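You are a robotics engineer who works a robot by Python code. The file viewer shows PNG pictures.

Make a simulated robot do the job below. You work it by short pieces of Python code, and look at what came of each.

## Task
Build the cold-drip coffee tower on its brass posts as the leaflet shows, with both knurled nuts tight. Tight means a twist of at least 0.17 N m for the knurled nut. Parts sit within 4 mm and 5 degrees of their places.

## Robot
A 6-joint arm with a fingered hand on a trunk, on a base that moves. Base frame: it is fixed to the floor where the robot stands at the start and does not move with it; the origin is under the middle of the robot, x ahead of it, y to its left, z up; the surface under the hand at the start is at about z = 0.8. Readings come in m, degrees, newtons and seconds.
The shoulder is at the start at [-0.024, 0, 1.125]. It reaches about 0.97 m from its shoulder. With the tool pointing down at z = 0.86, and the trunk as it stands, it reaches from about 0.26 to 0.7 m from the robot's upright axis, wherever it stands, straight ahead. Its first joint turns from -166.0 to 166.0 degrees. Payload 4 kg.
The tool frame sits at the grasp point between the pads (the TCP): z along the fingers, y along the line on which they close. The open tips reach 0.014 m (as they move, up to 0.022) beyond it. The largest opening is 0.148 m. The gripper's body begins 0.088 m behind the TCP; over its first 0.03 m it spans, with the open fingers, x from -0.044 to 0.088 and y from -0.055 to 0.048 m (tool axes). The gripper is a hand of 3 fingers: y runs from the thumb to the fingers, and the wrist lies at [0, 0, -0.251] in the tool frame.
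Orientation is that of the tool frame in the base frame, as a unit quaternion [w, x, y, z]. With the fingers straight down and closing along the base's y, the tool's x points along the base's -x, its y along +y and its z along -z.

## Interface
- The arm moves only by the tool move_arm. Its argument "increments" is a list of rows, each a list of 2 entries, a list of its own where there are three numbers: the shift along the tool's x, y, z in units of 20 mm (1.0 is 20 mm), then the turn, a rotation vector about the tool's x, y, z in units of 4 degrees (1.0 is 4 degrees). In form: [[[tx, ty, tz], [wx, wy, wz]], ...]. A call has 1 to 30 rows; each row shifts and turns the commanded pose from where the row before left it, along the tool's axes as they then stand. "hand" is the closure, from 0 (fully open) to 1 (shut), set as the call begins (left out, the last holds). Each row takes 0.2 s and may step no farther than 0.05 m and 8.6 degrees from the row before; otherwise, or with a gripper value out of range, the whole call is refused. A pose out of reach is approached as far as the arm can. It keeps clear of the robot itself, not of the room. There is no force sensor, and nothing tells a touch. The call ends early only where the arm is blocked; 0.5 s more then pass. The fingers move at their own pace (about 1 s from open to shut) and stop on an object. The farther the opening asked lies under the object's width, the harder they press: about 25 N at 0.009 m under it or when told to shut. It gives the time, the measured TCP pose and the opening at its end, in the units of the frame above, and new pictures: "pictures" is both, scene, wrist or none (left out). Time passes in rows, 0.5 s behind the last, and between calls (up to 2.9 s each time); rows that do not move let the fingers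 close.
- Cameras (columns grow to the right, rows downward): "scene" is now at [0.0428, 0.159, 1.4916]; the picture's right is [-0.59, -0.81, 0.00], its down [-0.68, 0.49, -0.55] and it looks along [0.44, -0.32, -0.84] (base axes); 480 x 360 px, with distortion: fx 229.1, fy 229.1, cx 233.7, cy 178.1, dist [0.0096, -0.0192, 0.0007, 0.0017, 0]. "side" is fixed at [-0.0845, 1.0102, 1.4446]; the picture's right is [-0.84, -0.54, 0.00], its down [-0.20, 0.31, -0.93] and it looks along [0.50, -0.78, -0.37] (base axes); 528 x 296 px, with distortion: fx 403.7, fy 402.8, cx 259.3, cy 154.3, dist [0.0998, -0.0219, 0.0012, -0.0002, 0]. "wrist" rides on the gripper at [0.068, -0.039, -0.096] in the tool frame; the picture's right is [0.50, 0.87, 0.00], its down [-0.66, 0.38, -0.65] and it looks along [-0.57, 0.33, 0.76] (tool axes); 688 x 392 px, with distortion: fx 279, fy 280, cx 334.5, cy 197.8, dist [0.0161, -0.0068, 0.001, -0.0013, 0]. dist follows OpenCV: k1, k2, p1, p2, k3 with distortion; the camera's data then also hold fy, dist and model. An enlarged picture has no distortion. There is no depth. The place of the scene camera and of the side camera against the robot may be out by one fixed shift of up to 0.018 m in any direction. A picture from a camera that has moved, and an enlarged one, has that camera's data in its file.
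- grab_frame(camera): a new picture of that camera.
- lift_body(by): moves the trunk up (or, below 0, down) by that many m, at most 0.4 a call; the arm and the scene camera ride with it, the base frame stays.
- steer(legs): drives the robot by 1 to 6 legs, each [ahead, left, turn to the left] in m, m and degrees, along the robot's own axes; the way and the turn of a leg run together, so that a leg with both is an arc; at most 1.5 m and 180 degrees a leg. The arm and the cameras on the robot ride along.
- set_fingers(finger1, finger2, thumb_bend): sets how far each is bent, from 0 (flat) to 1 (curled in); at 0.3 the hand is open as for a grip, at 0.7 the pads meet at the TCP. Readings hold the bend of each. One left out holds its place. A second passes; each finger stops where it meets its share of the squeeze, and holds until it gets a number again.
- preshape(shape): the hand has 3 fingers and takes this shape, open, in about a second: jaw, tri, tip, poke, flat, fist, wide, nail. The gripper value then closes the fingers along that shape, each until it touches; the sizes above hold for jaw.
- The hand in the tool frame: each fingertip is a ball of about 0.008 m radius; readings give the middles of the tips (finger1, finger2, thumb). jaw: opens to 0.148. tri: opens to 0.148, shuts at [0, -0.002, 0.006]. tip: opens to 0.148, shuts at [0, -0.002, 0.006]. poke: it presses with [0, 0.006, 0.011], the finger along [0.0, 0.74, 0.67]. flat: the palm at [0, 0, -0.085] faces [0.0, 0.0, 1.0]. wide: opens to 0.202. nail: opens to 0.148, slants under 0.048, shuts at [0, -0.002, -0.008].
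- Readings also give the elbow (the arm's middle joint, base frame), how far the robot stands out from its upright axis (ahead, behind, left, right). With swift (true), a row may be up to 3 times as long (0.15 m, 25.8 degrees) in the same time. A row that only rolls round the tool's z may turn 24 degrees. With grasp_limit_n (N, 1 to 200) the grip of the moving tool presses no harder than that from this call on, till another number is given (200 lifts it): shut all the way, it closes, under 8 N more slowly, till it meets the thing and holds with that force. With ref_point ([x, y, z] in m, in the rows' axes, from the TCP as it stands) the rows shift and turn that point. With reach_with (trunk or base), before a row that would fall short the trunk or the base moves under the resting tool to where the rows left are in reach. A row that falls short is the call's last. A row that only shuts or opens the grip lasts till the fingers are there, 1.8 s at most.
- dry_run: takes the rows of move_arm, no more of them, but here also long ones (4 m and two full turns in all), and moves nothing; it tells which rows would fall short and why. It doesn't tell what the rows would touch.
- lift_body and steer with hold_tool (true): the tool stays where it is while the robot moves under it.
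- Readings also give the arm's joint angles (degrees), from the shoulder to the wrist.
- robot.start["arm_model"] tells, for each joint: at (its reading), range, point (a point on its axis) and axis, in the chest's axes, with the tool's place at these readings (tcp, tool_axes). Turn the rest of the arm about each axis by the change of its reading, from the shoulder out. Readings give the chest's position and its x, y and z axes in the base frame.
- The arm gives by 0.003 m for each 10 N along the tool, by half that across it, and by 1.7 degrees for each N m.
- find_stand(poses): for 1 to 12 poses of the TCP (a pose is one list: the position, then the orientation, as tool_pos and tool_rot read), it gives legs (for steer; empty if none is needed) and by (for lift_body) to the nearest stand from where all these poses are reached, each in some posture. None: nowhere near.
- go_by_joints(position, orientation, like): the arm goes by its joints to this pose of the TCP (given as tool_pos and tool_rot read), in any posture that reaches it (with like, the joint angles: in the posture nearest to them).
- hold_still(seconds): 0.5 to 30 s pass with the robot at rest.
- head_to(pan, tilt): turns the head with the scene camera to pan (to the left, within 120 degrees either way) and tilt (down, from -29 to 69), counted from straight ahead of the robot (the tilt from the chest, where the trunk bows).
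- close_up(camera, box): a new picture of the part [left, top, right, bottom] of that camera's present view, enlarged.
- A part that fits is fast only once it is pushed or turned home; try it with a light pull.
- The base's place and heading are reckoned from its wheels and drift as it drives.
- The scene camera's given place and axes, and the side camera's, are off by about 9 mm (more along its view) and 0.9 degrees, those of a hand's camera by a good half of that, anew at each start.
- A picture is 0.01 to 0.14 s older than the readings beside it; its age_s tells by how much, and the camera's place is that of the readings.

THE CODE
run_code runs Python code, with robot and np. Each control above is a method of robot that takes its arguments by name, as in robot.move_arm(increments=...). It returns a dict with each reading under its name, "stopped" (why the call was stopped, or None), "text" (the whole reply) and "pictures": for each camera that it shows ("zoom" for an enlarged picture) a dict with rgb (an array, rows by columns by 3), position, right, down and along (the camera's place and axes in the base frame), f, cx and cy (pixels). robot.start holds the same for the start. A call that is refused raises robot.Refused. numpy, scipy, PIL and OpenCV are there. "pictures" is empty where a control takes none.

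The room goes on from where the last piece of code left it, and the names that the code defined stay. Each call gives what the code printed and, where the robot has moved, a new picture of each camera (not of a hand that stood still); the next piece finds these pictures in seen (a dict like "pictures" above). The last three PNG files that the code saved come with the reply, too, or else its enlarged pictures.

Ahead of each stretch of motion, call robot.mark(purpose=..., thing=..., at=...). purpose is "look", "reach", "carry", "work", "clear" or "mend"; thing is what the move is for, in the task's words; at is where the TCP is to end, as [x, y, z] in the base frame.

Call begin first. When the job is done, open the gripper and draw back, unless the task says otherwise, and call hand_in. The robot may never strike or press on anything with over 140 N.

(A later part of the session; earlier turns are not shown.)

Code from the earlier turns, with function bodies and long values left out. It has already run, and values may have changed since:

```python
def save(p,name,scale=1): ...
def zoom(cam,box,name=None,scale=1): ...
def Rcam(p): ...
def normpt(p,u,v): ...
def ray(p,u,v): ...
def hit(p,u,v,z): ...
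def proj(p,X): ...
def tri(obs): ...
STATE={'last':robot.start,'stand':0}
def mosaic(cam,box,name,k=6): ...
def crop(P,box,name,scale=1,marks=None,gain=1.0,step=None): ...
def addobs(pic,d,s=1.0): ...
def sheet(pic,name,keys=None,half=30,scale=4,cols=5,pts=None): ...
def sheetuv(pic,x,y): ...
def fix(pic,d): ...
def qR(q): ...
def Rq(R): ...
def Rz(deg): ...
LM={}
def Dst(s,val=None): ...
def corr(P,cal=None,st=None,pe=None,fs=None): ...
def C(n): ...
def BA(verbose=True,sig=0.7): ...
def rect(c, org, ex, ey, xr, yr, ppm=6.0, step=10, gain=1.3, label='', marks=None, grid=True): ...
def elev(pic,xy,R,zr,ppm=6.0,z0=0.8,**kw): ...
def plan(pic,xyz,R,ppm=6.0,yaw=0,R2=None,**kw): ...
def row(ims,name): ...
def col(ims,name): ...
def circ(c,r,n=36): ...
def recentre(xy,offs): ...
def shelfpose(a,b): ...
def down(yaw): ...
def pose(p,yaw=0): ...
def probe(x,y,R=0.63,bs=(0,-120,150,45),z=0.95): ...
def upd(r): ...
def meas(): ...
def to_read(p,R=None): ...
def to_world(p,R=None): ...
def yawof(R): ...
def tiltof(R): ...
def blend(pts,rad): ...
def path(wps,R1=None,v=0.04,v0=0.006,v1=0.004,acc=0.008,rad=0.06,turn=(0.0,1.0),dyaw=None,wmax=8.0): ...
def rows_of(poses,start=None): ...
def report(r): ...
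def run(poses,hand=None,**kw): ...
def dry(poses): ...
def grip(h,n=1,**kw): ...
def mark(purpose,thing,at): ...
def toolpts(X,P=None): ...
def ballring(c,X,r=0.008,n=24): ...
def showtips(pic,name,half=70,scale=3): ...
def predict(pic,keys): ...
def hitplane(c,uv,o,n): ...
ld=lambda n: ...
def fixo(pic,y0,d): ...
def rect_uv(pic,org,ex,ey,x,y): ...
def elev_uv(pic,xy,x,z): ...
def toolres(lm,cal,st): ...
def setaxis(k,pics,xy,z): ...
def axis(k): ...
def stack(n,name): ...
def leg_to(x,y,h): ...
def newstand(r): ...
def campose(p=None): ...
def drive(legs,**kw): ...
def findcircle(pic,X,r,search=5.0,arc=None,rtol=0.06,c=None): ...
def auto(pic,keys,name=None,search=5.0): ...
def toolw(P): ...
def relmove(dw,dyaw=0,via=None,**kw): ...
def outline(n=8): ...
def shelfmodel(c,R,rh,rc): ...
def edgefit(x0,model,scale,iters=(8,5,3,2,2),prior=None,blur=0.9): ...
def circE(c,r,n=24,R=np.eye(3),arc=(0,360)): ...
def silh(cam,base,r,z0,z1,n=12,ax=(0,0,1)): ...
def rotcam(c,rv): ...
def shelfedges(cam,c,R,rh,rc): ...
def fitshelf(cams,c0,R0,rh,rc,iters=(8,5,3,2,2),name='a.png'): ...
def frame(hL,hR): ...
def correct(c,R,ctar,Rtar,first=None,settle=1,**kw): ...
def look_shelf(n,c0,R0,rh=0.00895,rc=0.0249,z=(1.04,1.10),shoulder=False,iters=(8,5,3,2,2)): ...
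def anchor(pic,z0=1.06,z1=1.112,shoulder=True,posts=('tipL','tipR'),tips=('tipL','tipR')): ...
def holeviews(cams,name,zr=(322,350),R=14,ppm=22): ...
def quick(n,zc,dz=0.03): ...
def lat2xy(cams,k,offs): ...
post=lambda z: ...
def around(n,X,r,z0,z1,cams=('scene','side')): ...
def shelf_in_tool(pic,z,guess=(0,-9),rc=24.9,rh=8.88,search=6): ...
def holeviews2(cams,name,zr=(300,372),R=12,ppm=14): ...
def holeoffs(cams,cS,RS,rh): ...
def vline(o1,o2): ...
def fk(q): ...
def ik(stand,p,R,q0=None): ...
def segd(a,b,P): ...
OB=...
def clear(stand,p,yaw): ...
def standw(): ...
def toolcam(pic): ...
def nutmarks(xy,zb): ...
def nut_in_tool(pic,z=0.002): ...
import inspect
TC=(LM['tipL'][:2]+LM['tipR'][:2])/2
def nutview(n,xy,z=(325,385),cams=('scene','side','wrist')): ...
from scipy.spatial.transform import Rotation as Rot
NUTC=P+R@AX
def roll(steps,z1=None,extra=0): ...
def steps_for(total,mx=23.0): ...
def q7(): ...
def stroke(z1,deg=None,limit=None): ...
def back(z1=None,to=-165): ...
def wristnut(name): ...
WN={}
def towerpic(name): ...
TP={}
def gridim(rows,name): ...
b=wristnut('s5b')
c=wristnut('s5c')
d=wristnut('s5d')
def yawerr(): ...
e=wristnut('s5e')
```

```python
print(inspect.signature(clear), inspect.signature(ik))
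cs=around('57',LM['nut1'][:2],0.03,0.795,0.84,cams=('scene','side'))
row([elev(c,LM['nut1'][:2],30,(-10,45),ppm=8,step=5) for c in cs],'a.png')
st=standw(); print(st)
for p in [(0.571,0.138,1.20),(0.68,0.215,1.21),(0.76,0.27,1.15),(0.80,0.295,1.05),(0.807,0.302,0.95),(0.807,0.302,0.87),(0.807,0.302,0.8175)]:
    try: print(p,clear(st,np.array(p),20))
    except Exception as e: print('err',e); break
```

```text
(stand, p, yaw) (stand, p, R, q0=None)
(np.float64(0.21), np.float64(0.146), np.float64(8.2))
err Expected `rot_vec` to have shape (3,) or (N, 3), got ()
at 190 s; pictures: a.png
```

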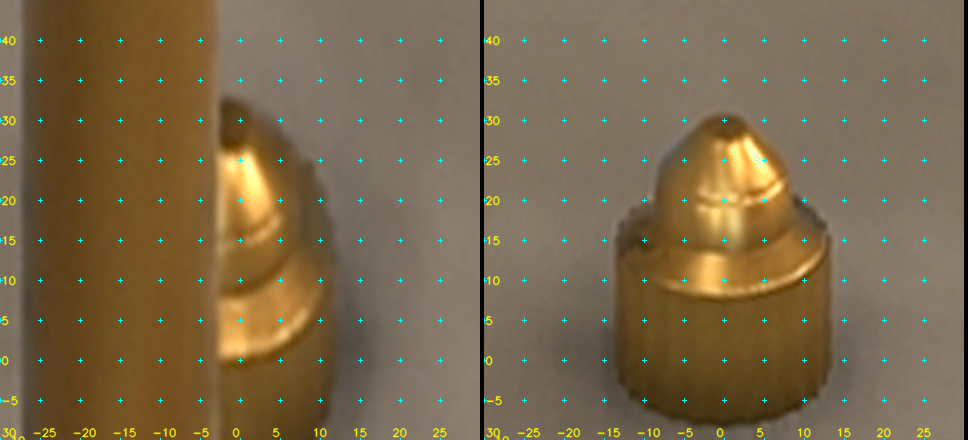

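```python
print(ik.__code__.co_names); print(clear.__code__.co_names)
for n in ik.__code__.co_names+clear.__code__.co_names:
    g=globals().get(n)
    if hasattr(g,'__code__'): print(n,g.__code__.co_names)
print(robot.start['arm_model'])
```

```text
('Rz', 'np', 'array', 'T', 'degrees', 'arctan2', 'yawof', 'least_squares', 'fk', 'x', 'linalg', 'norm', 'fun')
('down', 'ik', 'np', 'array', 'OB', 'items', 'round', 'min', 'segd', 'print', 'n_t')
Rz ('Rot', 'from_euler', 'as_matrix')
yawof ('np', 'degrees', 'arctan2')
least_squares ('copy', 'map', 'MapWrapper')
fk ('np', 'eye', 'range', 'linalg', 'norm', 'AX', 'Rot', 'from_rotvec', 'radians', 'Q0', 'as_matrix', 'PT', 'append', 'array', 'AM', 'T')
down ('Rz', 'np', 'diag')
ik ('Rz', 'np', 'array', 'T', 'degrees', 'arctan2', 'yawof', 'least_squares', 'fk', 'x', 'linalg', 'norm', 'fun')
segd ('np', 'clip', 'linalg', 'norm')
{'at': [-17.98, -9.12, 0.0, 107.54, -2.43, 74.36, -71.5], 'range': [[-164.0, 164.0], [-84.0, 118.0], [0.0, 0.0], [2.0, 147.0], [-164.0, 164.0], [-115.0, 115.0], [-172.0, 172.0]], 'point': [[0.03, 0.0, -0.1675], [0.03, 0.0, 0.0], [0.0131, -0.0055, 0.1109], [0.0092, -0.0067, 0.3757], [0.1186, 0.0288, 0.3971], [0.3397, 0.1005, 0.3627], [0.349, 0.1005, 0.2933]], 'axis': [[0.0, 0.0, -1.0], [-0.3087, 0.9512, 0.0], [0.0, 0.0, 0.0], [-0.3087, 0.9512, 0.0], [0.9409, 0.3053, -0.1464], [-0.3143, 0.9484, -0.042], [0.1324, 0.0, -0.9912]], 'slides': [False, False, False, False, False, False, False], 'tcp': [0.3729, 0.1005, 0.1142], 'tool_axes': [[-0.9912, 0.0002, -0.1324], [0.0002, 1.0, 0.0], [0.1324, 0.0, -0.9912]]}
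at 190 s; pictures: none, as the robot has not moved
```

```python
NAX=np.array([-0.0002,-0.0012,0.0])
AX=np.array(robot.start['arm_model']['axis'])
def roll(steps,z1=None,extra=0):
    P,R=STATE['cmd']; R=R.copy()
    tot=sum(abs(s) for s in steps) or 1
    z0=P[2]; z1=z0 if z1 is None else z1
    poses=[]; a=0
    for s in steps:
        if s==0 and a==0: poses.append((P.copy(),R.copy())); continue
        a+=abs(s)
        R=R@Rot.from_rotvec([0,0,np.radians(s)]).as_matrix()
        p=NUTC-R@NAX; p[2]=z0+(z1-z0)*a/tot
        poses.append((p,R.copy()))
    poses+=[poses[-1]]*extra
    return poses
print(OB)
for p in [(0.571,0.138,1.20),(0.68,0.215,1.21),(0.76,0.27,1.15),(0.80,0.295,1.05),(0.807,0.302,0.95),(0.807,0.302,0.87),(0.807,0.302,0.8175)]:
    print(p,clear(st,np.array(p),20))
```

```text
[0.5728, 0.1342, 1.162 ],
       [0.5734, 0.1346, 1.162 ],
       [0.5739, 0.1351, 1.162 ],
       [0.5743, 0.1357, 1.162 ],
       [0.5745, 0.1363, 1.162 ],
       [0.5747, 0.137 , 1.162 ]]), 'cdleaf': array([[ 0.5775, -0.3217,  1.0645],
       [ 0.579 , -0.3323,  1.0644],
       [ 0.5805, -0.3429,  1.0644],
       [ 0.582 , -0.3536,  1.0644],
       [ 0.5835, -0.3642,  1.0643],
       [ 0.585 , -0.3748,  1.0643],
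       [ 0.5865, -0.3854,  1.0643],
       [ 0.588 , -0.3961,  1.0642],
       [ 0.5895, -0.4067,  1.0642],
       [ 0.591 , -0.4173,  1.0641],
       [ 0.5925, -0.4279,  1.0641],
       [ 0.594 , -0.4386,  1.0641],
       [ 0.5955, -0.4492,  1.064 ],
       [ 0.597 , -0.4598,  1.064 ],
       [ 0.5985, -0.4704,  1.0639],
       [ 0.6   , -0.481 ,  1.0639],
       [ 0.6015, -0.4917,  1.0639],
       [ 0.603 , -0.5023,  1.0638],
       [ 0.6045, -0.5129,  1.0638],
       [ 0.606 , -0.5235,  1.0638],
       [ 0.6075, -0.5342,  1.0637],
       [ 0.609 , -0.5448,  1.0637],
       [ 0.6105, -0.5554,  1.0636],
       [ 0.612 , -0.566 ,  1.0636],
       [ 0.6135, -0.5767,  1.0636],
       [ 0.615 , -0.5873,  1.0635],
       [ 0.6165, -0.5979,  1.0635],
       [ 0.618 , -0.6085,  1.0635],
       [ 0.6195, -0.6191,  1.0634],
       [ 0.621 , -0.6298,  1.0634],
       [ 0.6225, -0.6404,  1.0633],
       [ 0.624 , -0.651 ,  1.0633],
       [ 0.6255, -0.6616,  1.0633],
       [ 0.627 , -0.6723,  1.0632],
       [ 0.6285, -0.6829,  1.0632],
       [ 0.63  , -0.6935,  1.0632],
       [ 0.6315, -0.7041,  1.0631],
       [ 0.633 , -0.7148,  1.0631],
       [ 0.6345, -0.7254,  1.063 ],
       [ 0.636 , -0.736 ,  1.063 ],
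       [ 0.5775, -0.3217,  1.0645],
       [ 0.5725, -0.3226,  1.0554],
       [ 0.5675, -0.3235,  1.0462],
       [ 0.5626, -0.3244,  1.0371],
       [ 0.5576, -0.3253,  1.028 ],
       [ 0.5526, -0.3262,  1.0189],
       [ 0.5476, -0.3271,  1.0098],
       [ 0.5426, -0.328 ,  1.0006],
       [ 0.5376, -0.329 ,  0.9915],
       [ 0.5327, -0.3299,  0.9824],
       [ 0.5277, -0.3308,  0.9733],
       [ 0.5227, -0.3317,  0.9642],
       [ 0.5177, -0.3326,  0.955 ],
       [ 0.5127, -0.3335,  0.9459],
       [ 0.5077, -0.3344,  0.9368],
       [ 0.5028, -0.3353,  0.9277],
       [ 0.4978, -0.3362,  0.9186],
       [ 0.4928, -0.3371,  0.9094],
       [ 0.4878, -0.338 ,  0.9003],
       [ 0.4828, -0.3389,  0.8912],
       [ 0.4778, -0.3398,  0.8821],
       [ 0.4729, -0.3407,  0.873 ],
       [ 0.4679, -0.3417,  0.8638],
       [ 0.4629, -0.3426,  0.8547],
       [ 0.4579, -0.3435,  0.8456],
       [ 0.4529, -0.3444,  0.8365],
       [ 0.4479, -0.3453,  0.8274],
       [ 0.443 , -0.3462,  0.8182],
       [ 0.438 , -0.3471,  0.8091],
       [ 0.433 , -0.348 ,  0.8   ]]), 'iceleaf': array([[ 0.8518,  0.1072,  1.0648],
       [ 0.8499,  0.0966,  1.0648],
       [ 0.8479,  0.086 ,  1.0648],
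       [ 0.846 ,  0.0754,  1.0648],
       [ 0.8441,  0.0648,  1.0648],
       [ 0.8422,  0.0542,  1.0648],
       [ 0.8403,  0.0436,  1.0648],
       [ 0.8384,  0.033 ,  1.0648],
       [ 0.8365,  0.0223,  1.0648],
       [ 0.8346,  0.0117,  1.0648],
       [ 0.8327,  0.0011,  1.0648],
       [ 0.8308, -0.0095,  1.0648],
       [ 0.8289, -0.0201,  1.0648],
       [ 0.827 , -0.0307,  1.0648],
       [ 0.825 , -0.0413,  1.0648],
       [ 0.8231, -0.0519,  1.0648],
       [ 0.8212, -0.0625,  1.0648],
       [ 0.8193, -0.0732,  1.0648],
       [ 0.8174, -0.0838,  1.0648],
       [ 0.8155, -0.0944,  1.0648],
       [ 0.8136, -0.105 ,  1.0648],
       [ 0.8117, -0.1156,  1.0648],
       [ 0.8098, -0.1262,  1.0648],
       [ 0.8079, -0.1368,  1.0648],
       [ 0.806 , -0.1474,  1.0648],
       [ 0.804 , -0.158 ,  1.0648],
       [ 0.8021, -0.1687,  1.0648],
       [ 0.8002, -0.1793,  1.0648],
       [ 0.7983, -0.1899,  1.0648],
       [ 0.7964, -0.2005,  1.0648],
       [ 0.7945, -0.2111,  1.0648],
       [ 0.7926, -0.2217,  1.0648],
       [ 0.7907, -0.2323,  1.0648],
       [ 0.7888, -0.2429,  1.0648],
       [ 0.7869, -0.2535,  1.0648],
       [ 0.785 , -0.2642,  1.0648],
       [ 0.783 , -0.2748,  1.0648],
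       [ 0.7811, -0.2854,  1.0648],
       [ 0.7792, -0.296 ,  1.0648],
       [ 0.7773, -0.3066,  1.0648],
       [ 0.6295, -0.28  ,  0.8049],
       [ 0.6346, -0.2809,  0.8138],
       [ 0.6397, -0.2819,  0.8228],
       [ 0.6448, -0.2828,  0.8318],
       [ 0.6499, -0.2837,  0.8407],
       [ 0.655 , -0.2846,  0.8497],
       [ 0.6601, -0.2855,  0.8586],
       [ 0.6652, -0.2864,  0.8676],
       [ 0.6703, -0.2874,  0.8766],
       [ 0.6754, -0.2883,  0.8855],
       [ 0.6805, -0.2892,  0.8945],
       [ 0.6856, -0.2901,  0.9035],
       [ 0.6907, -0.291 ,  0.9124],
       [ 0.6958, -0.2919,  0.9214],
       [ 0.7009, -0.2929,  0.9304],
       [ 0.706 , -0.2938,  0.9393],
       [ 0.7111, -0.2947,  0.9483],
       [ 0.7162, -0.2956,  0.9572],
       [ 0.7212, -0.2965,  0.9662],
       [ 0.7263, -0.2974,  0.9752],
       [ 0.7314, -0.2984,  0.9841],
       [ 0.7365, -0.2993,  0.9931],
       [ 0.7416, -0.3002,  1.0021],
       [ 0.7467, -0.3011,  1.011 ],
       [ 0.7518, -0.302 ,  1.02  ],
       [ 0.7569, -0.3029,  1.0289],
       [ 0.762 , -0.3039,  1.0379],
       [ 0.7671, -0.3048,  1.0469],
       [ 0.7722, -0.3057,  1.0558],
       [ 0.7773, -0.3066,  1.0648],
       [ 0.708 ,  0.127 ,  0.8   ],
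       [ 0.713 ,  0.1263,  0.8091],
       [ 0.7179,  0.1256,  0.8183],
       [ 0.7229,  0.125 ,  0.8274],
       [ 0.7278,  0.1243,  0.8365],
       [ 0.7328,  0.1236,  0.8456],
       [ 0.7377,  0.1229,  0.8548],
       [ 0.7427,  0.1222,  0.8639],
       [ 0.7477,  0.1215,  0.873 ],
       [ 0.7526,  0.1209,  0.8822],
       [ 0.7576,  0.1202,  0.8913],
       [ 0.7625,  0.1195,  0.9004],
       [ 0.7675,  0.1188,  0.9096],
       [ 0.7724,  0.1181,  0.9187],
       [ 0.7774,  0.1175,  0.9278],
       [ 0.7824,  0.1168,  0.9369],
       [ 0.7873,  0.1161,  0.9461],
       [ 0.7923,  0.1154,  0.9552],
       [ 0.7972,  0.1147,  0.9643],
       [ 0.8022,  0.114 ,  0.9735],
       [ 0.8071,  0.1134,  0.9826],
       [ 0.8121,  0.1127,  0.9917],
       [ 0.8171,  0.112 ,  1.0009],
       [ 0.822 ,  0.1113,  1.01  ],
       [ 0.827 ,  0.1106,  1.0191],
       [ 0.8319,  0.11  ,  1.0282],
       [ 0.8369,  0.1093,  1.0374],
       [ 0.8419,  0.1086,  1.0465],
       [ 0.8468,  0.1079,  1.0556],
       [ 0.8518,  0.1072,  1.0648]])}
(np.float64(0.21), np.float64(0.146), np.float64(8.2)) [0.571 0.138 1.2  ] edge gap 45 q [  10.   -7.    0.  104.    1.   76. -112.] err 0.0 {'topshelf': (277, 11, 166), 'nutsOn': (246, -22, 142)}
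(0.571, 0.138, 1.2) None
(np.float64(0.21), np.float64(0.146), np.float64(8.2)) [0.68  0.215 1.21 ] edge gap 45 q [  -0.   10.   -0.   80.   -0.   82. -102.] err 0.0 {'topshelf': (291, 37, 174), 'nutsOn': (274, 69, 149)}
(0.68, 0.215, 1.21) None
(np.float64(0.21), np.float64(0.146), np.float64(8.2)) [0.76 0.27 1.15] edge gap 45 q [ -5.  26.  -0.  65.  -1.  81. -97.] err 0.0 {'topshelf': (243, 76, 135), 'nutsOn': (225, 90, 155), 'iceleaf': (341, 145, 246)}
(0.76, 0.27, 1.15) None
(np.float64(0.21), np.float64(0.146), np.float64(8.2)) [0.8   0.295 1.05 ] edge gap 45 q [ -6.  37.   0.  62.  -1.  73. -96.] err 0.0 {'topshelf': (171, 116, 102), 'nutsOn': (154, 125, 136), 'iceleaf': (263, 129, 172)}
(0.8, 0.295, 1.05) None
(np.float64(0.21), np.float64(0.146), np.float64(8.2)) [0.807 0.302 0.95 ] edge gap 45 q [ -6.  44.  -0.  66.  -1.  62. -95.] err 0.0 {'topshelf': (105, 124, 125), 'nutsOn': (95, 131, 161), 'iceleaf': (199, 127, 134)}
(0.807, 0.302, 0.95) None
(np.float64(0.21), np.float64(0.146), np.float64(8.2)) [0.807 0.302 0.87 ] edge gap 45 q [ -6.  50.   0.  68.  -1.  54. -95.] err 0.0 {'topshelf': (57, 124, 178), 'nutsOn': (57, 133, 211), 'iceleaf': (165, 127, 111)}
(0.807, 0.302, 0.87) None
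(np.float64(0.21), np.float64(0.146), np.float64(8.2)) [0.807 0.302 0.818] edge gap 45 q [ -6.  56.   0.  67.  -1.  50. -95.] err 0.0 {'topshelf': (28, 134, 221), 'nutsOn': (30, 147, 252), 'iceleaf': (154, 127, 100)}
(0.807, 0.302, 0.8175) None
at 190 s; pictures: none, as the robot has not moved
```

```python
P,R=STATE['cmd']; pw=to_world(P)[0]
mark('clear','knurled nut',[pw[0],pw[1],1.19])
poses=[(P,R)]+path([pw+np.array([0,0,0.035])],v=0.02,v1=0.015)
run(poses,hand=0.665,grasp_limit_n=15)
mark('reach','knurled nut',[*LM['nut1'][:2],0.8175])
N1=LM['nut1'][:2]
pw=to_world(STATE['cmd'][0])[0]
y0=yawof(STATE['cmd'][1])+0.42
dy=20-y0
if dy<0: dy+=360
print(y0,dy)
poses=path([np.array([pw[0]+0.005,pw[1]+0.003,1.21]),np.array([0.69,0.222,1.215]),np.array([0.795,0.293,1.10]),np.array([N1[0],N1[1],0.97]),np.array([N1[0],N1[1],0.865])],dyaw=dy,v=0.035,v0=0.012,turn=(0.02,0.92))
print(len(poses)); print(dry(poses))
```

```text
t 192.8 stopped None | world [0.5719 0.1371 1.1849] yaw -141.76 tilt [0. 0.] | meas-cmd mm [-0.   0.9 -1.1] deg [-0.03  0.   -0.02]
   width 0.0507 tips [[0.0277, 0.016, 0.0063], [-0.028, 0.0169, 0.0063], [0.0002, -0.0332, 0.0065]] q [10.5, -6.1, 0.0, 105.5, 1.4, 73.1, 49.2] trunk [-0.275, 0.042]
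-141.74563576267133 161.74563576267133
19
19 rows: every row is in reach
None
at 193 s; pictures: scene, wrist, side
```

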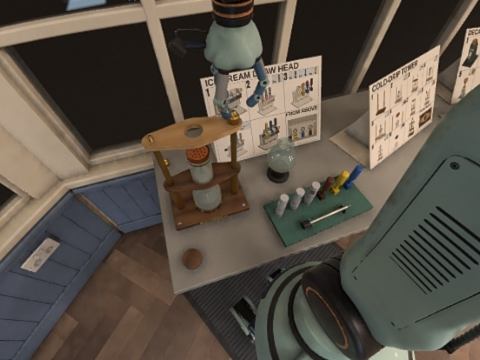

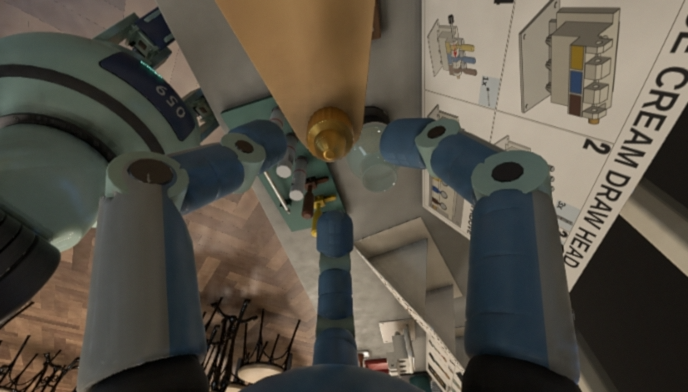

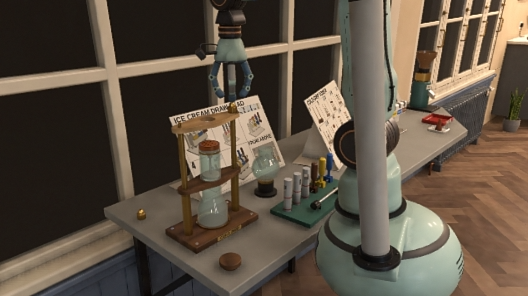

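```python
def stepsizes(poses):
    P,R=STATE['cmd']; out=[]
    for p,r_ in poses:
        out.append((round(np.linalg.norm(p-P)*1000),round(np.degrees(Rot.from_matrix(R.T@r_).magnitude()),1))); P,R=p,r_
    return out
print(stepsizes(poses), yawof(poses[-1][1]), to_world(poses[-1][0]))
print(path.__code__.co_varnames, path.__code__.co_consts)
```

```text
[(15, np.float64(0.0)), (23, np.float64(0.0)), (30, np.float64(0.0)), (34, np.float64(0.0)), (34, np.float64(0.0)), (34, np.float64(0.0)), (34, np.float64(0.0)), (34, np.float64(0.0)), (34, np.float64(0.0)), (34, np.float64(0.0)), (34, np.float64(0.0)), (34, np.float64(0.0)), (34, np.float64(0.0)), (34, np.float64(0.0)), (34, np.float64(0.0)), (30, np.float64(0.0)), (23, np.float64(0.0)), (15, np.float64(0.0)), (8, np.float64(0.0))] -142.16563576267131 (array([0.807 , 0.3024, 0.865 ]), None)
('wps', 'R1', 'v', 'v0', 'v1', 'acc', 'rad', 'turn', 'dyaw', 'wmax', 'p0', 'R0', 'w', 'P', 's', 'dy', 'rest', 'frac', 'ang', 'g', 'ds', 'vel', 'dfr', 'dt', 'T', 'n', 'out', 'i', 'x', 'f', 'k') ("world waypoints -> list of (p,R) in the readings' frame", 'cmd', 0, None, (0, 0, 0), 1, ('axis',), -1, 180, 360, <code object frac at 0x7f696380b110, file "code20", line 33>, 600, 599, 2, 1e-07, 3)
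at 193 s; pictures: none, as the robot has not moved
```

```python
poses=path([np.array([pw[0]+0.005,pw[1]+0.003,1.21]),np.array([0.69,0.222,1.215]),np.array([0.795,0.293,1.10]),np.array([N1[0],N1[1],0.97]),np.array([N1[0],N1[1],0.865])],down(20),dyaw=dy,v=0.035,v0=0.012,turn=(0.02,0.95))
print(len(poses)); print([(a_,float(b_)) for a_,b_ in stepsizes(poses)], yawof(poses[-1][1])); dry(poses)
print([round(yawof(p[1])) for p in poses])
```

```text
25
[(15, 0.7), (23, 4.3), (30, 6.9), (29, 7.8), (26, 7.8), (24, 7.8), (22, 7.8), (21, 7.8), (21, 7.8), (20, 7.8), (20, 7.8), (20, 7.8), (20, 7.8), (20, 7.8), (20, 7.8), (21, 7.8), (22, 7.8), (23, 7.8), (24, 7.8), (26, 7.8), (30, 7.8), (30, 6.5), (23, 3.1), (15, 0.0), (8, 0.0)] 19.576506456644296
25 rows: every row is in reach
[-141, -137, -130, -122, -115, -107, -99, -91, -84, -76, -68, -60, -52, -45, -37, -29, -21, -13, -6, 2, 10, 16, 20, 20, 20]
at 193 s; pictures: scene, wrist, side
```

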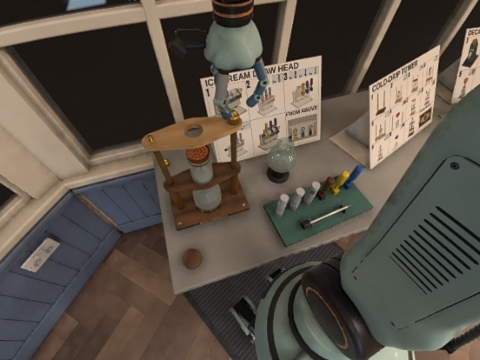

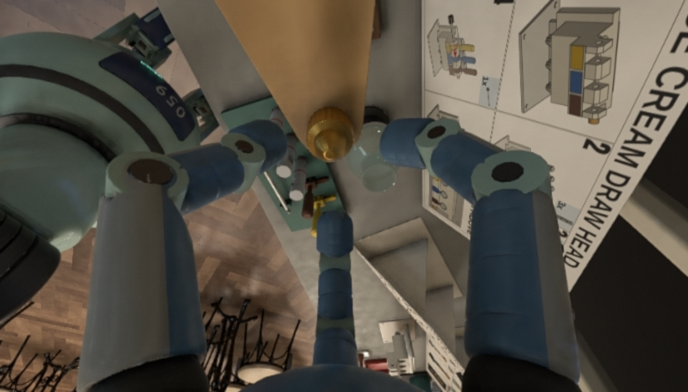

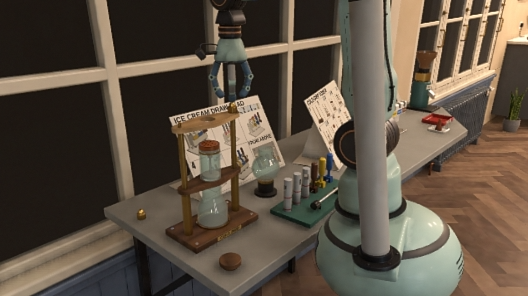

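```python
def camclear(poses,keys=('topshelf','nutsOn','iceleaf')):
    out=[]
    for p,R_ in poses:
        pw_=to_world(p)[0]; az=np.radians(yawof(R_)+210)
        pts=[pw_+np.array([r_*np.cos(az),r_*np.sin(az),z_]) for r_ in (0.06,0.1) for z_ in (0.094,0.125)]
        out.append(int(1000*min(np.linalg.norm(OB[k]-q_,axis=1).min() for k in keys for q_ in pts)))
    return out
cc=camclear(poses); print(cc)
assert min(cc)>35
r=run(poses+[poses[-1]])
```

```text
[144, 154, 153, 152, 151, 148, 142, 133, 123, 112, 103, 96, 91, 86, 82, 78, 77, 82, 87, 101, 122, 135, 124, 120, 118]
t 198.2 stopped None | world [0.8066 0.3033 0.8644] yaw 19.76 tilt [-0.11 -0.02] | meas-cmd mm [-0.4  0.9 -0.6] deg [-0.02  0.11 -0.24]
   width 0.0507 tips [[0.0277, 0.016, 0.0063], [-0.028, 0.0169, 0.0063], [0.0002, -0.0332, 0.0065]] q [-6.1, 51.6, 0.0, 66.5, -1.0, 54.5, -95.0] trunk [-0.275, 0.042]
at 198 s; pictures: scene, wrist, side
```

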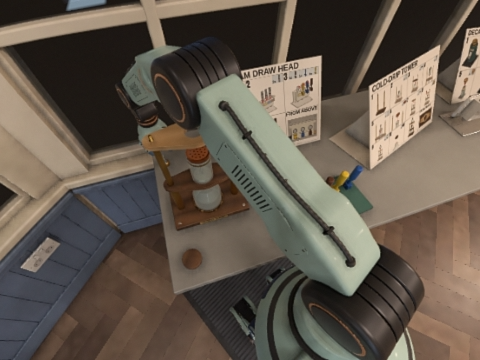

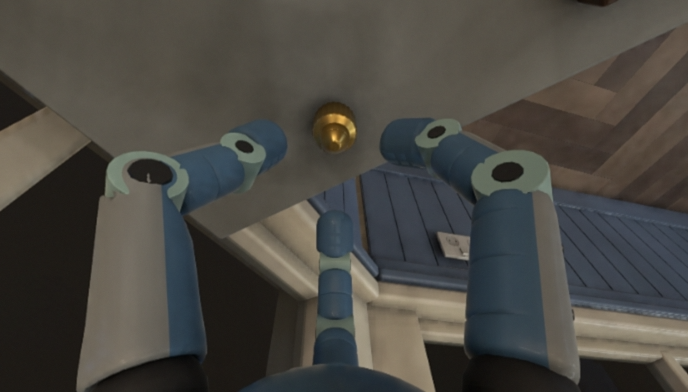

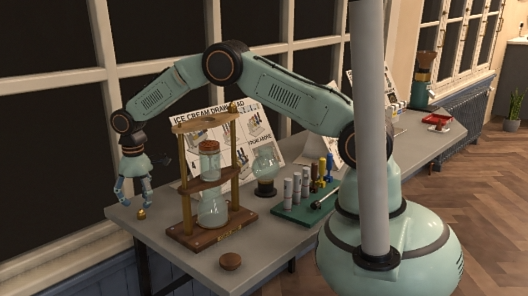

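```python
mosaic('wrist',[305,95,365,160],'wr58',k=6)
X=findcircle('wr58',np.array([N1[0],N1[1],0.8294]),2.85,5)
print(X)
cs=around('58',TC,0.25,1.05,1.33,cams=('side',))
im=elev(cs[0],np.array([0.63,0.255]),170,(230,520),ppm=3,step=20)
row([im,elev(C('wr58'),N1,22,(-25,40),ppm=10,step=5)],'a.png')
print(to_world(campose()[0]))
```

```text
(array([0.8026, 0.299 , 0.8294]), np.float64(2.6140934530217423), np.float64(1.932208208539824))
(array([0.8076, 0.3023, 0.8638]), None)
at 198 s; pictures: a.png
```

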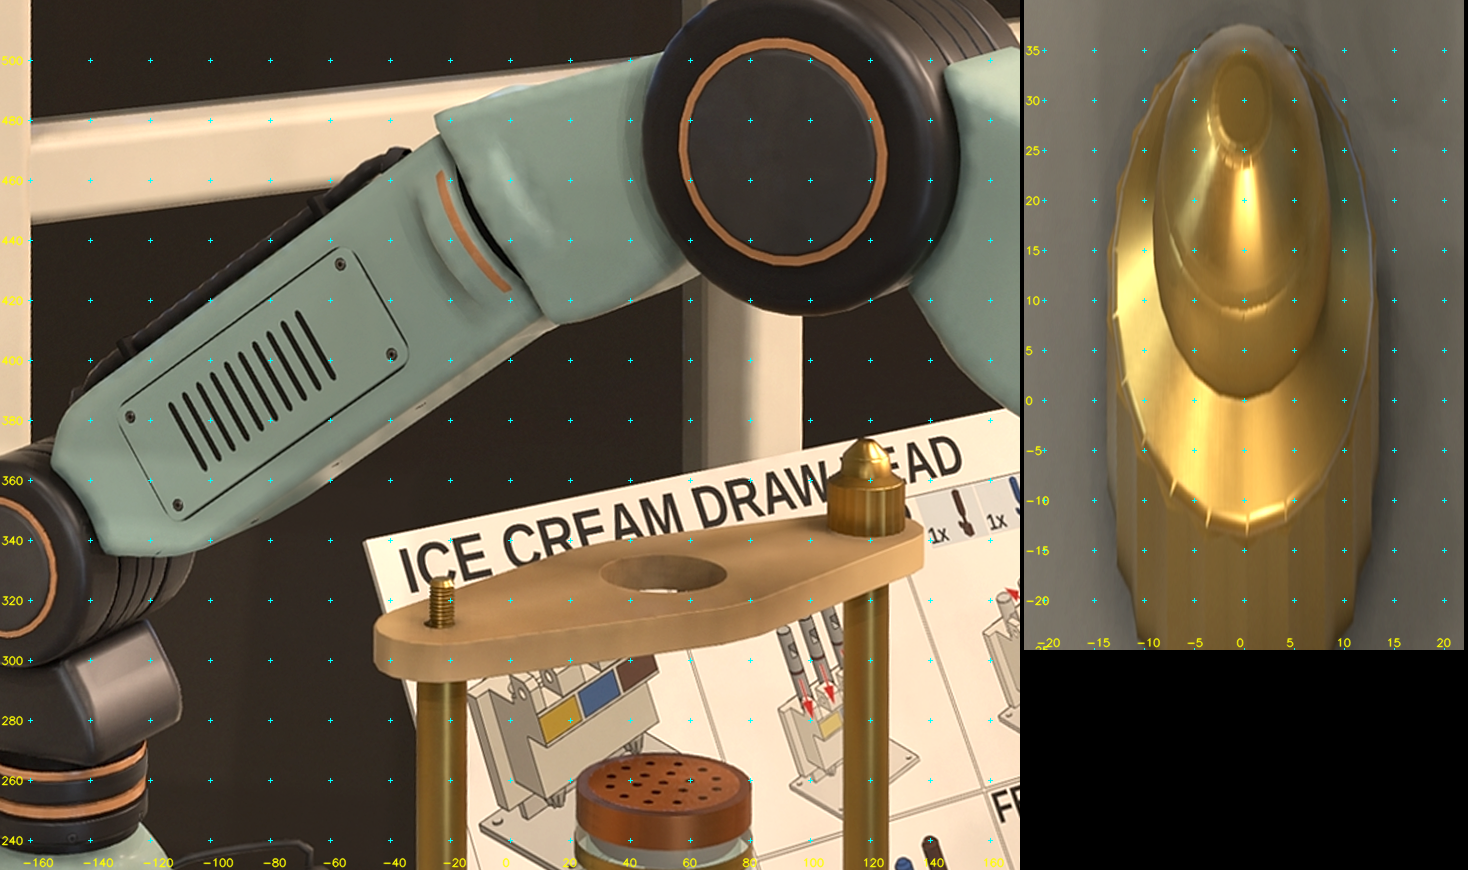

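```python
pw=to_world(STATE['cmd'][0])[0]
tg=np.array([N1[0]-0.0006,N1[1]+0.0005,0.8187])
poses=path([tg],v=0.012,v1=0.003)
r=run(poses+[poses[-1]]*2)
print(to_world(campose()[0]))
```

```text
t 199.7 stopped None | world [0.808  0.3034 0.8171] yaw 19.76 tilt [-0.11 -0.02] | meas-cmd mm [ 1.6  0.5 -1.6] deg [-0.02  0.11 -0.24]
   width 0.0507 tips [[0.0277, 0.016, 0.0063], [-0.028, 0.0169, 0.0063], [0.0002, -0.0332, 0.0065]] q [-6.0, 56.1, 0.0, 65.6, -1.0, 50.9, -94.9] trunk [-0.275, 0.042]
(array([0.8076, 0.3023, 0.8175]), None)
at 200 s; pictures: scene, wrist, side
```

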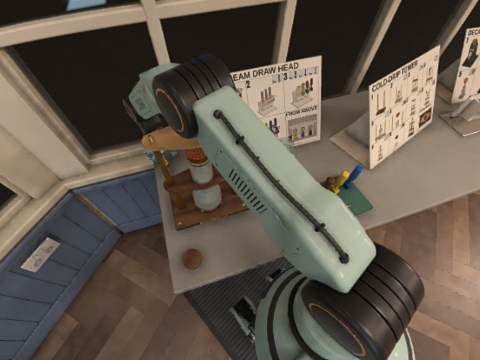

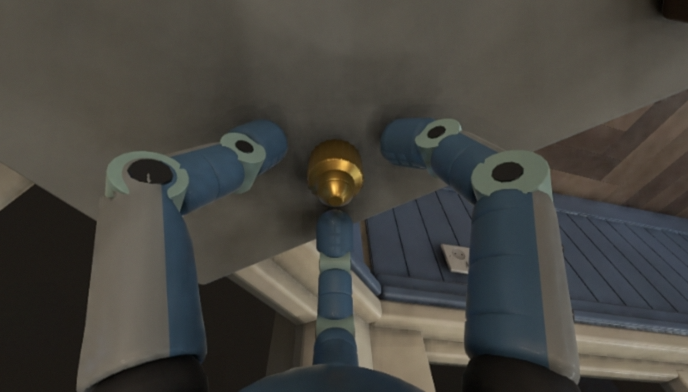

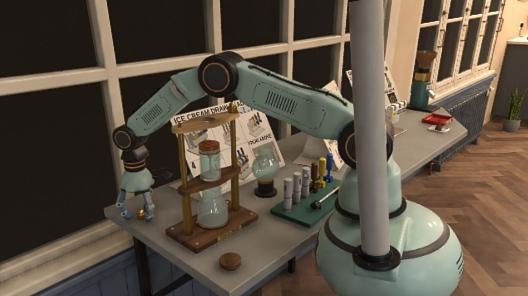

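```python
r=grip(1.0,n=2,grasp_limit_n=15)
mosaic('wrist',[285,120,375,220],'wr59n',k=6)
o=nut_in_tool('wr59n'); print(o[1:])
a=wristnut('n1a')
gridim([[WN['s4a']['rgb'],a]],'a.png')
print(to_world(campose()[0]))
```

```text
t 201.6 stopped None | world [0.808  0.3034 0.8168] yaw 19.76 tilt [-0.11 -0.02] | meas-cmd mm [ 1.6  0.5 -1.9] deg [-0.02  0.11 -0.24]
   width 0.0215 tips [[0.0164, 0.0092, 0.0049], [-0.0153, 0.0092, 0.005], [-0.0008, -0.0168, 0.0058]] q [-6.0, 56.1, 0.0, 65.6, -1.0, 50.8, -94.9] trunk [-0.275, 0.042]
(array([ 0.0006,  0.0014, -0.0125]), np.float64(2.9642675277285235))
(array([0.8076, 0.3023, 0.8171]), None)
at 202 s; pictures: scene, wrist, side, a.png
```

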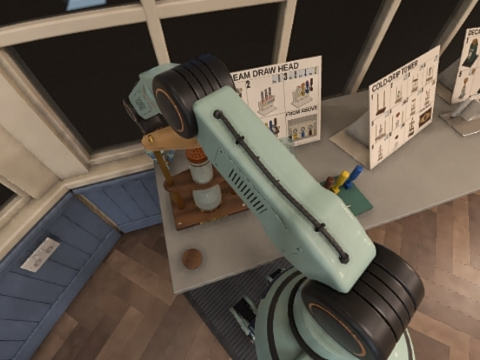

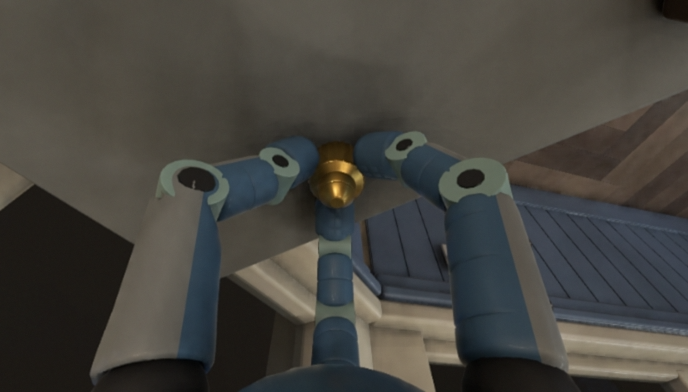

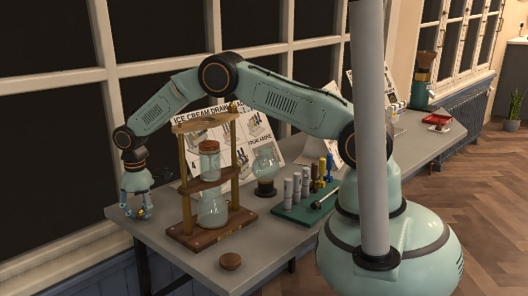

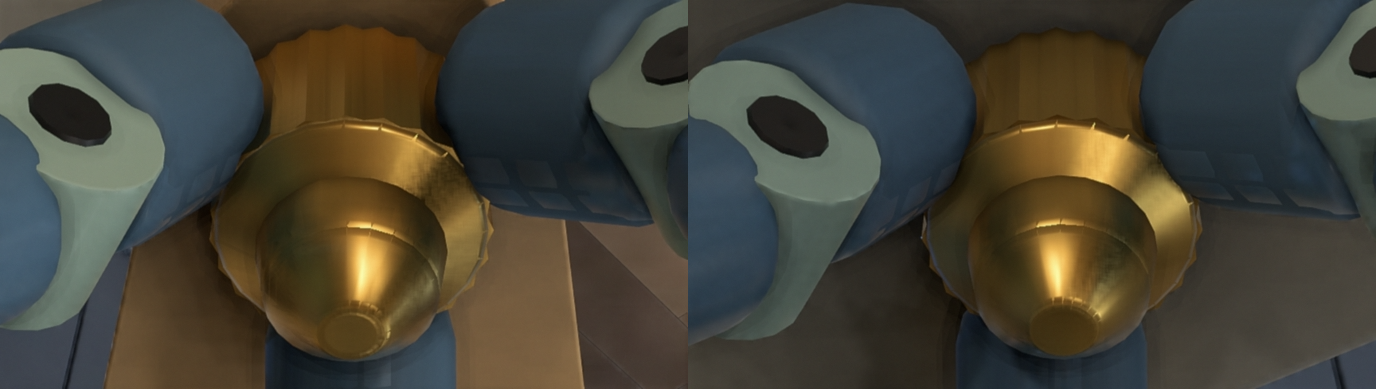

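```python
TL=LM['tipL'][:2]
NAX=np.array([0.0005,0.0012,0])
R1=down(96)
t=np.array([*TL,1.1682])-R1@NAX
mark('carry','knurled nut',[*TL,1.153])
pw=to_world(STATE['cmd'][0])[0]
poses=path([pw+np.array([0,0,0.05]),np.array([0.785,0.305,1.08]),np.array([0.71,0.311,1.205]),np.array([t[0],t[1],1.21]),t],R1,v=0.035,v0=0.005,v1=0.003,acc=0.007,rad=0.05,turn=(0.1,0.85))
print(len(poses),camclear(poses)); dry(poses[:30])
print([np.round(to_world(p)[0],3).tolist() for p,_ in poses[-9:]])
```

```text
20 [111, 114, 118, 123, 128, 132, 134, 140, 149, 159, 166, 174, 185, 187, 177, 163, 148, 131, 120, 114]
20 rows: every row is in reach
[[0.746, 0.308, 1.144], [0.729, 0.309, 1.173], [0.704, 0.311, 1.195], [0.672, 0.313, 1.206], [0.641, 0.314, 1.208], [0.616, 0.315, 1.201], [0.605, 0.316, 1.186], [0.604, 0.316, 1.174], [0.604, 0.316, 1.168]]
at 202 s; pictures: scene, wrist, side
```

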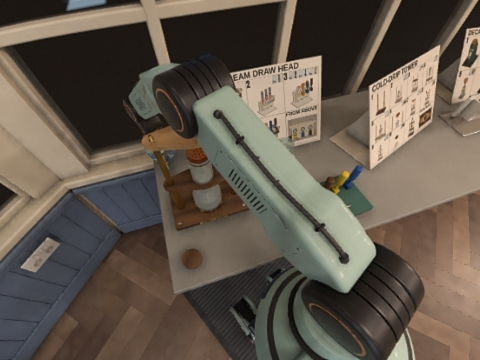

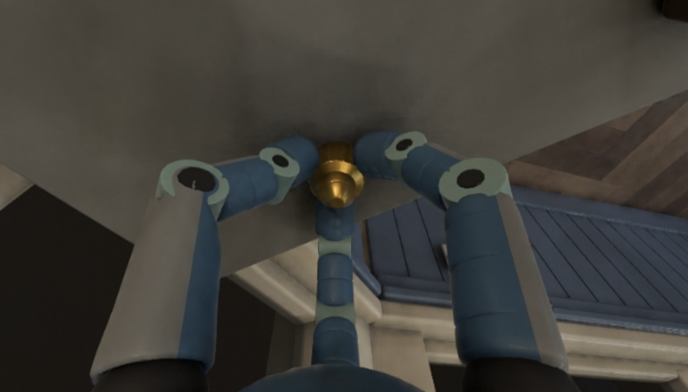

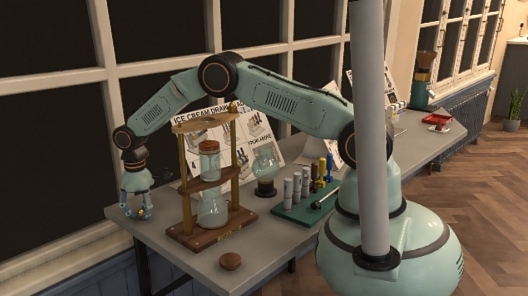

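```python
pl,Rl=poses[-1]
poses=poses[:-1]+[(pl+np.array([0,0,dz]),Rl) for dz in (0.002,0.0005,0.0005,0.0005)]
r=run(poses)
cams=nutview('60',TL)
```

```text
t 206.5 stopped None | world [0.6055 0.3181 1.1654] yaw 95.94 tilt [ 0.09 -0.24] | meas-cmd mm [ 1.7  2.4 -3.3] deg [-0.24 -0.09 -0.06]
   width 0.0218 tips [[0.0151, 0.0101, 0.005], [-0.0168, 0.0094, 0.0055], [0.0003, -0.0162, 0.0049]] q [-15.6, 4.7, 0.0, 95.3, -2.3, 72.7, -161.5] trunk [-0.275, 0.042]
meas [0.6064 0.3171 1.1662] cmd [0.6039 0.3157 1.1687]
at 207 s; pictures: scene, wrist, side, a.png
```

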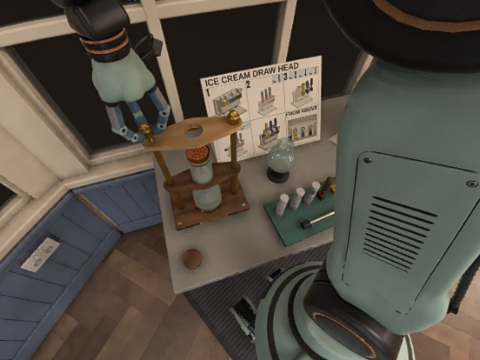

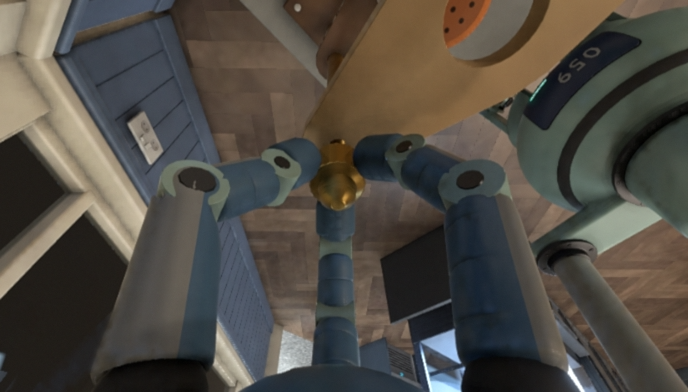

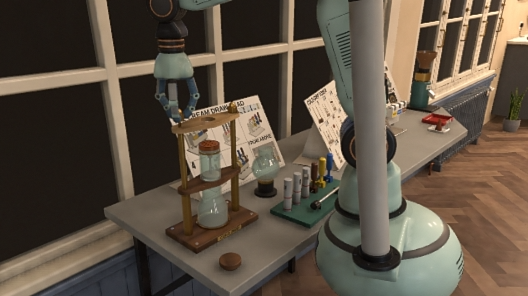

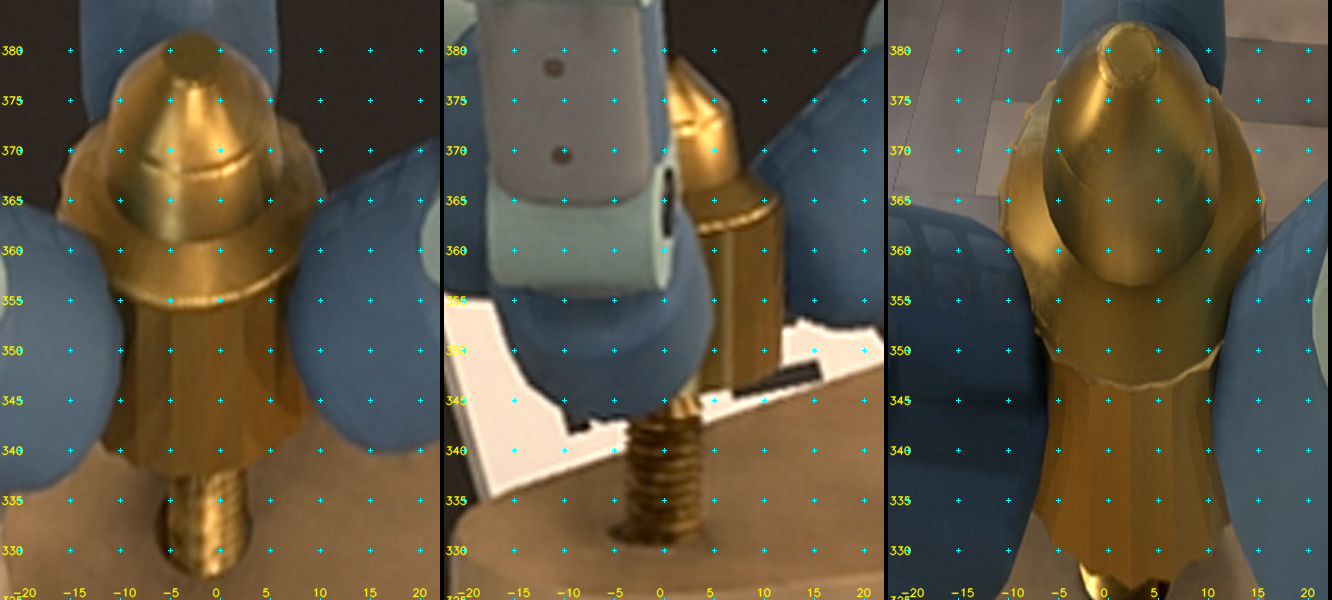

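```python
P,R=STATE['cmd']
d=np.array([-0.0003,-0.0015,0])
poses=[(P+d+np.array([0,0,dz]),R) for dz in (0.0,-0.0007,-0.002,-0.004,-0.006,-0.0085,-0.011,-0.013,-0.0145,-0.0145)]
r=run(poses)
cams=nutview('61',TL,z=(318,378))
```

```text
t 209.0 stopped None | world [0.6045 0.3156 1.1529] yaw 95.85 tilt [ 0.17 -0.15] | meas-cmd mm [ 1.   1.4 -1.3] deg [-0.15 -0.17 -0.15]
   width 0.0218 tips [[0.0151, 0.0101, 0.005], [-0.0168, 0.0094, 0.0055], [0.0003, -0.0162, 0.0049]] q [-15.4, 4.6, 0.0, 97.5, -2.3, 70.4, -161.6] trunk [-0.275, 0.042]
meas [0.6055 0.3157 1.1537] cmd [0.6036 0.3142 1.1542]
at 209 s; pictures: scene, wrist, side, a.png
```

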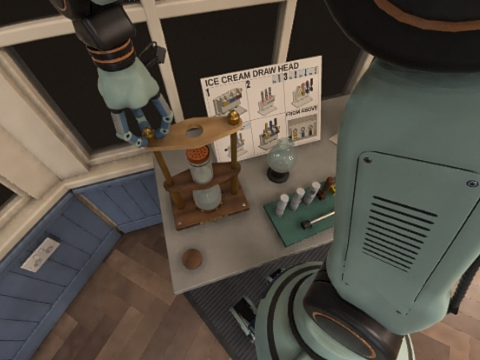

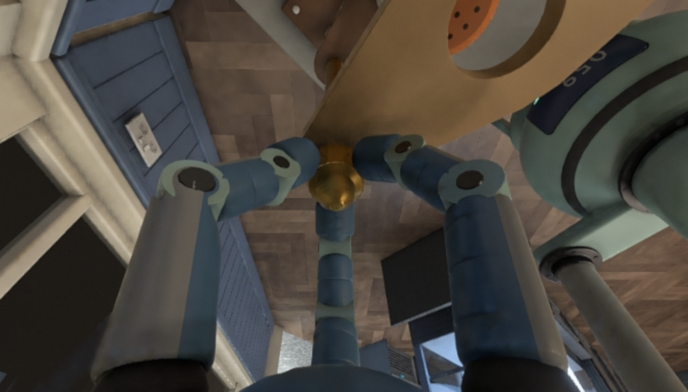

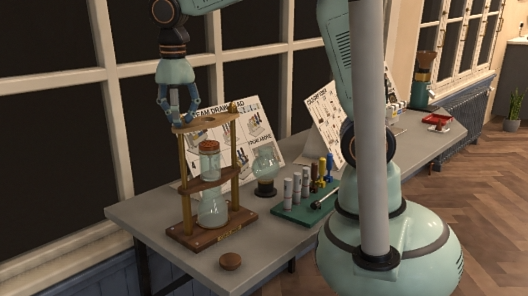

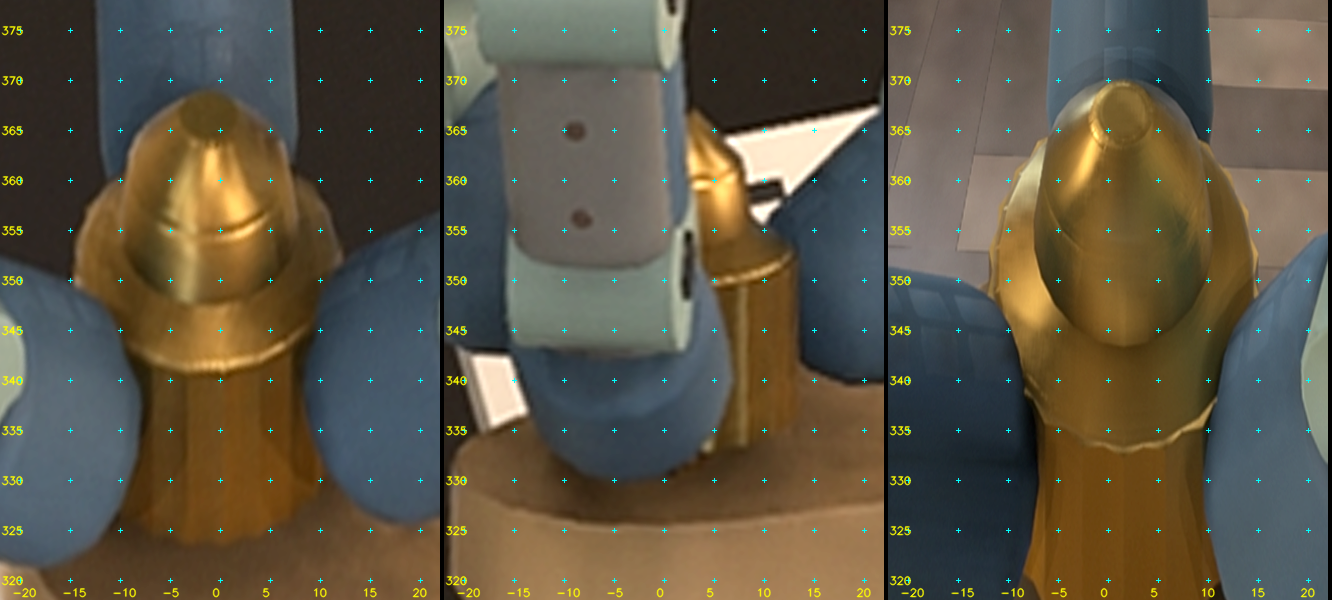

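```python
P,R=STATE['cmd']
NUTC=P+R@NAX
mark('work','knurled nut',[*TL,1.150])
TOT=165-q7()
run(roll(steps_for(TOT),z1=1.1528))
cams=nutview('62',TL,z=(318,378)); print(TOT)
```

```text
t 212.7 stopped None | world [0.6071 0.3166 1.1519] yaw 129.14 tilt [ 0.21 -0.1 ] | meas-cmd mm [ 4.1  1.8 -0.9] deg [-0.1  -0.21 -0.26]
   width 0.0218 tips [[0.0151, 0.0101, 0.005], [-0.0174, 0.0099, 0.0048], [0.0003, -0.0162, 0.0049]] q [-15.4, 4.8, 0.0, 97.5, -2.3, 70.2, 165.2] trunk [-0.275, 0.042]
meas [0.6062 0.3177 1.1522] cmd [0.603  0.3147 1.1528]
326.6
at 213 s; pictures: scene, wrist, side, a.png
```

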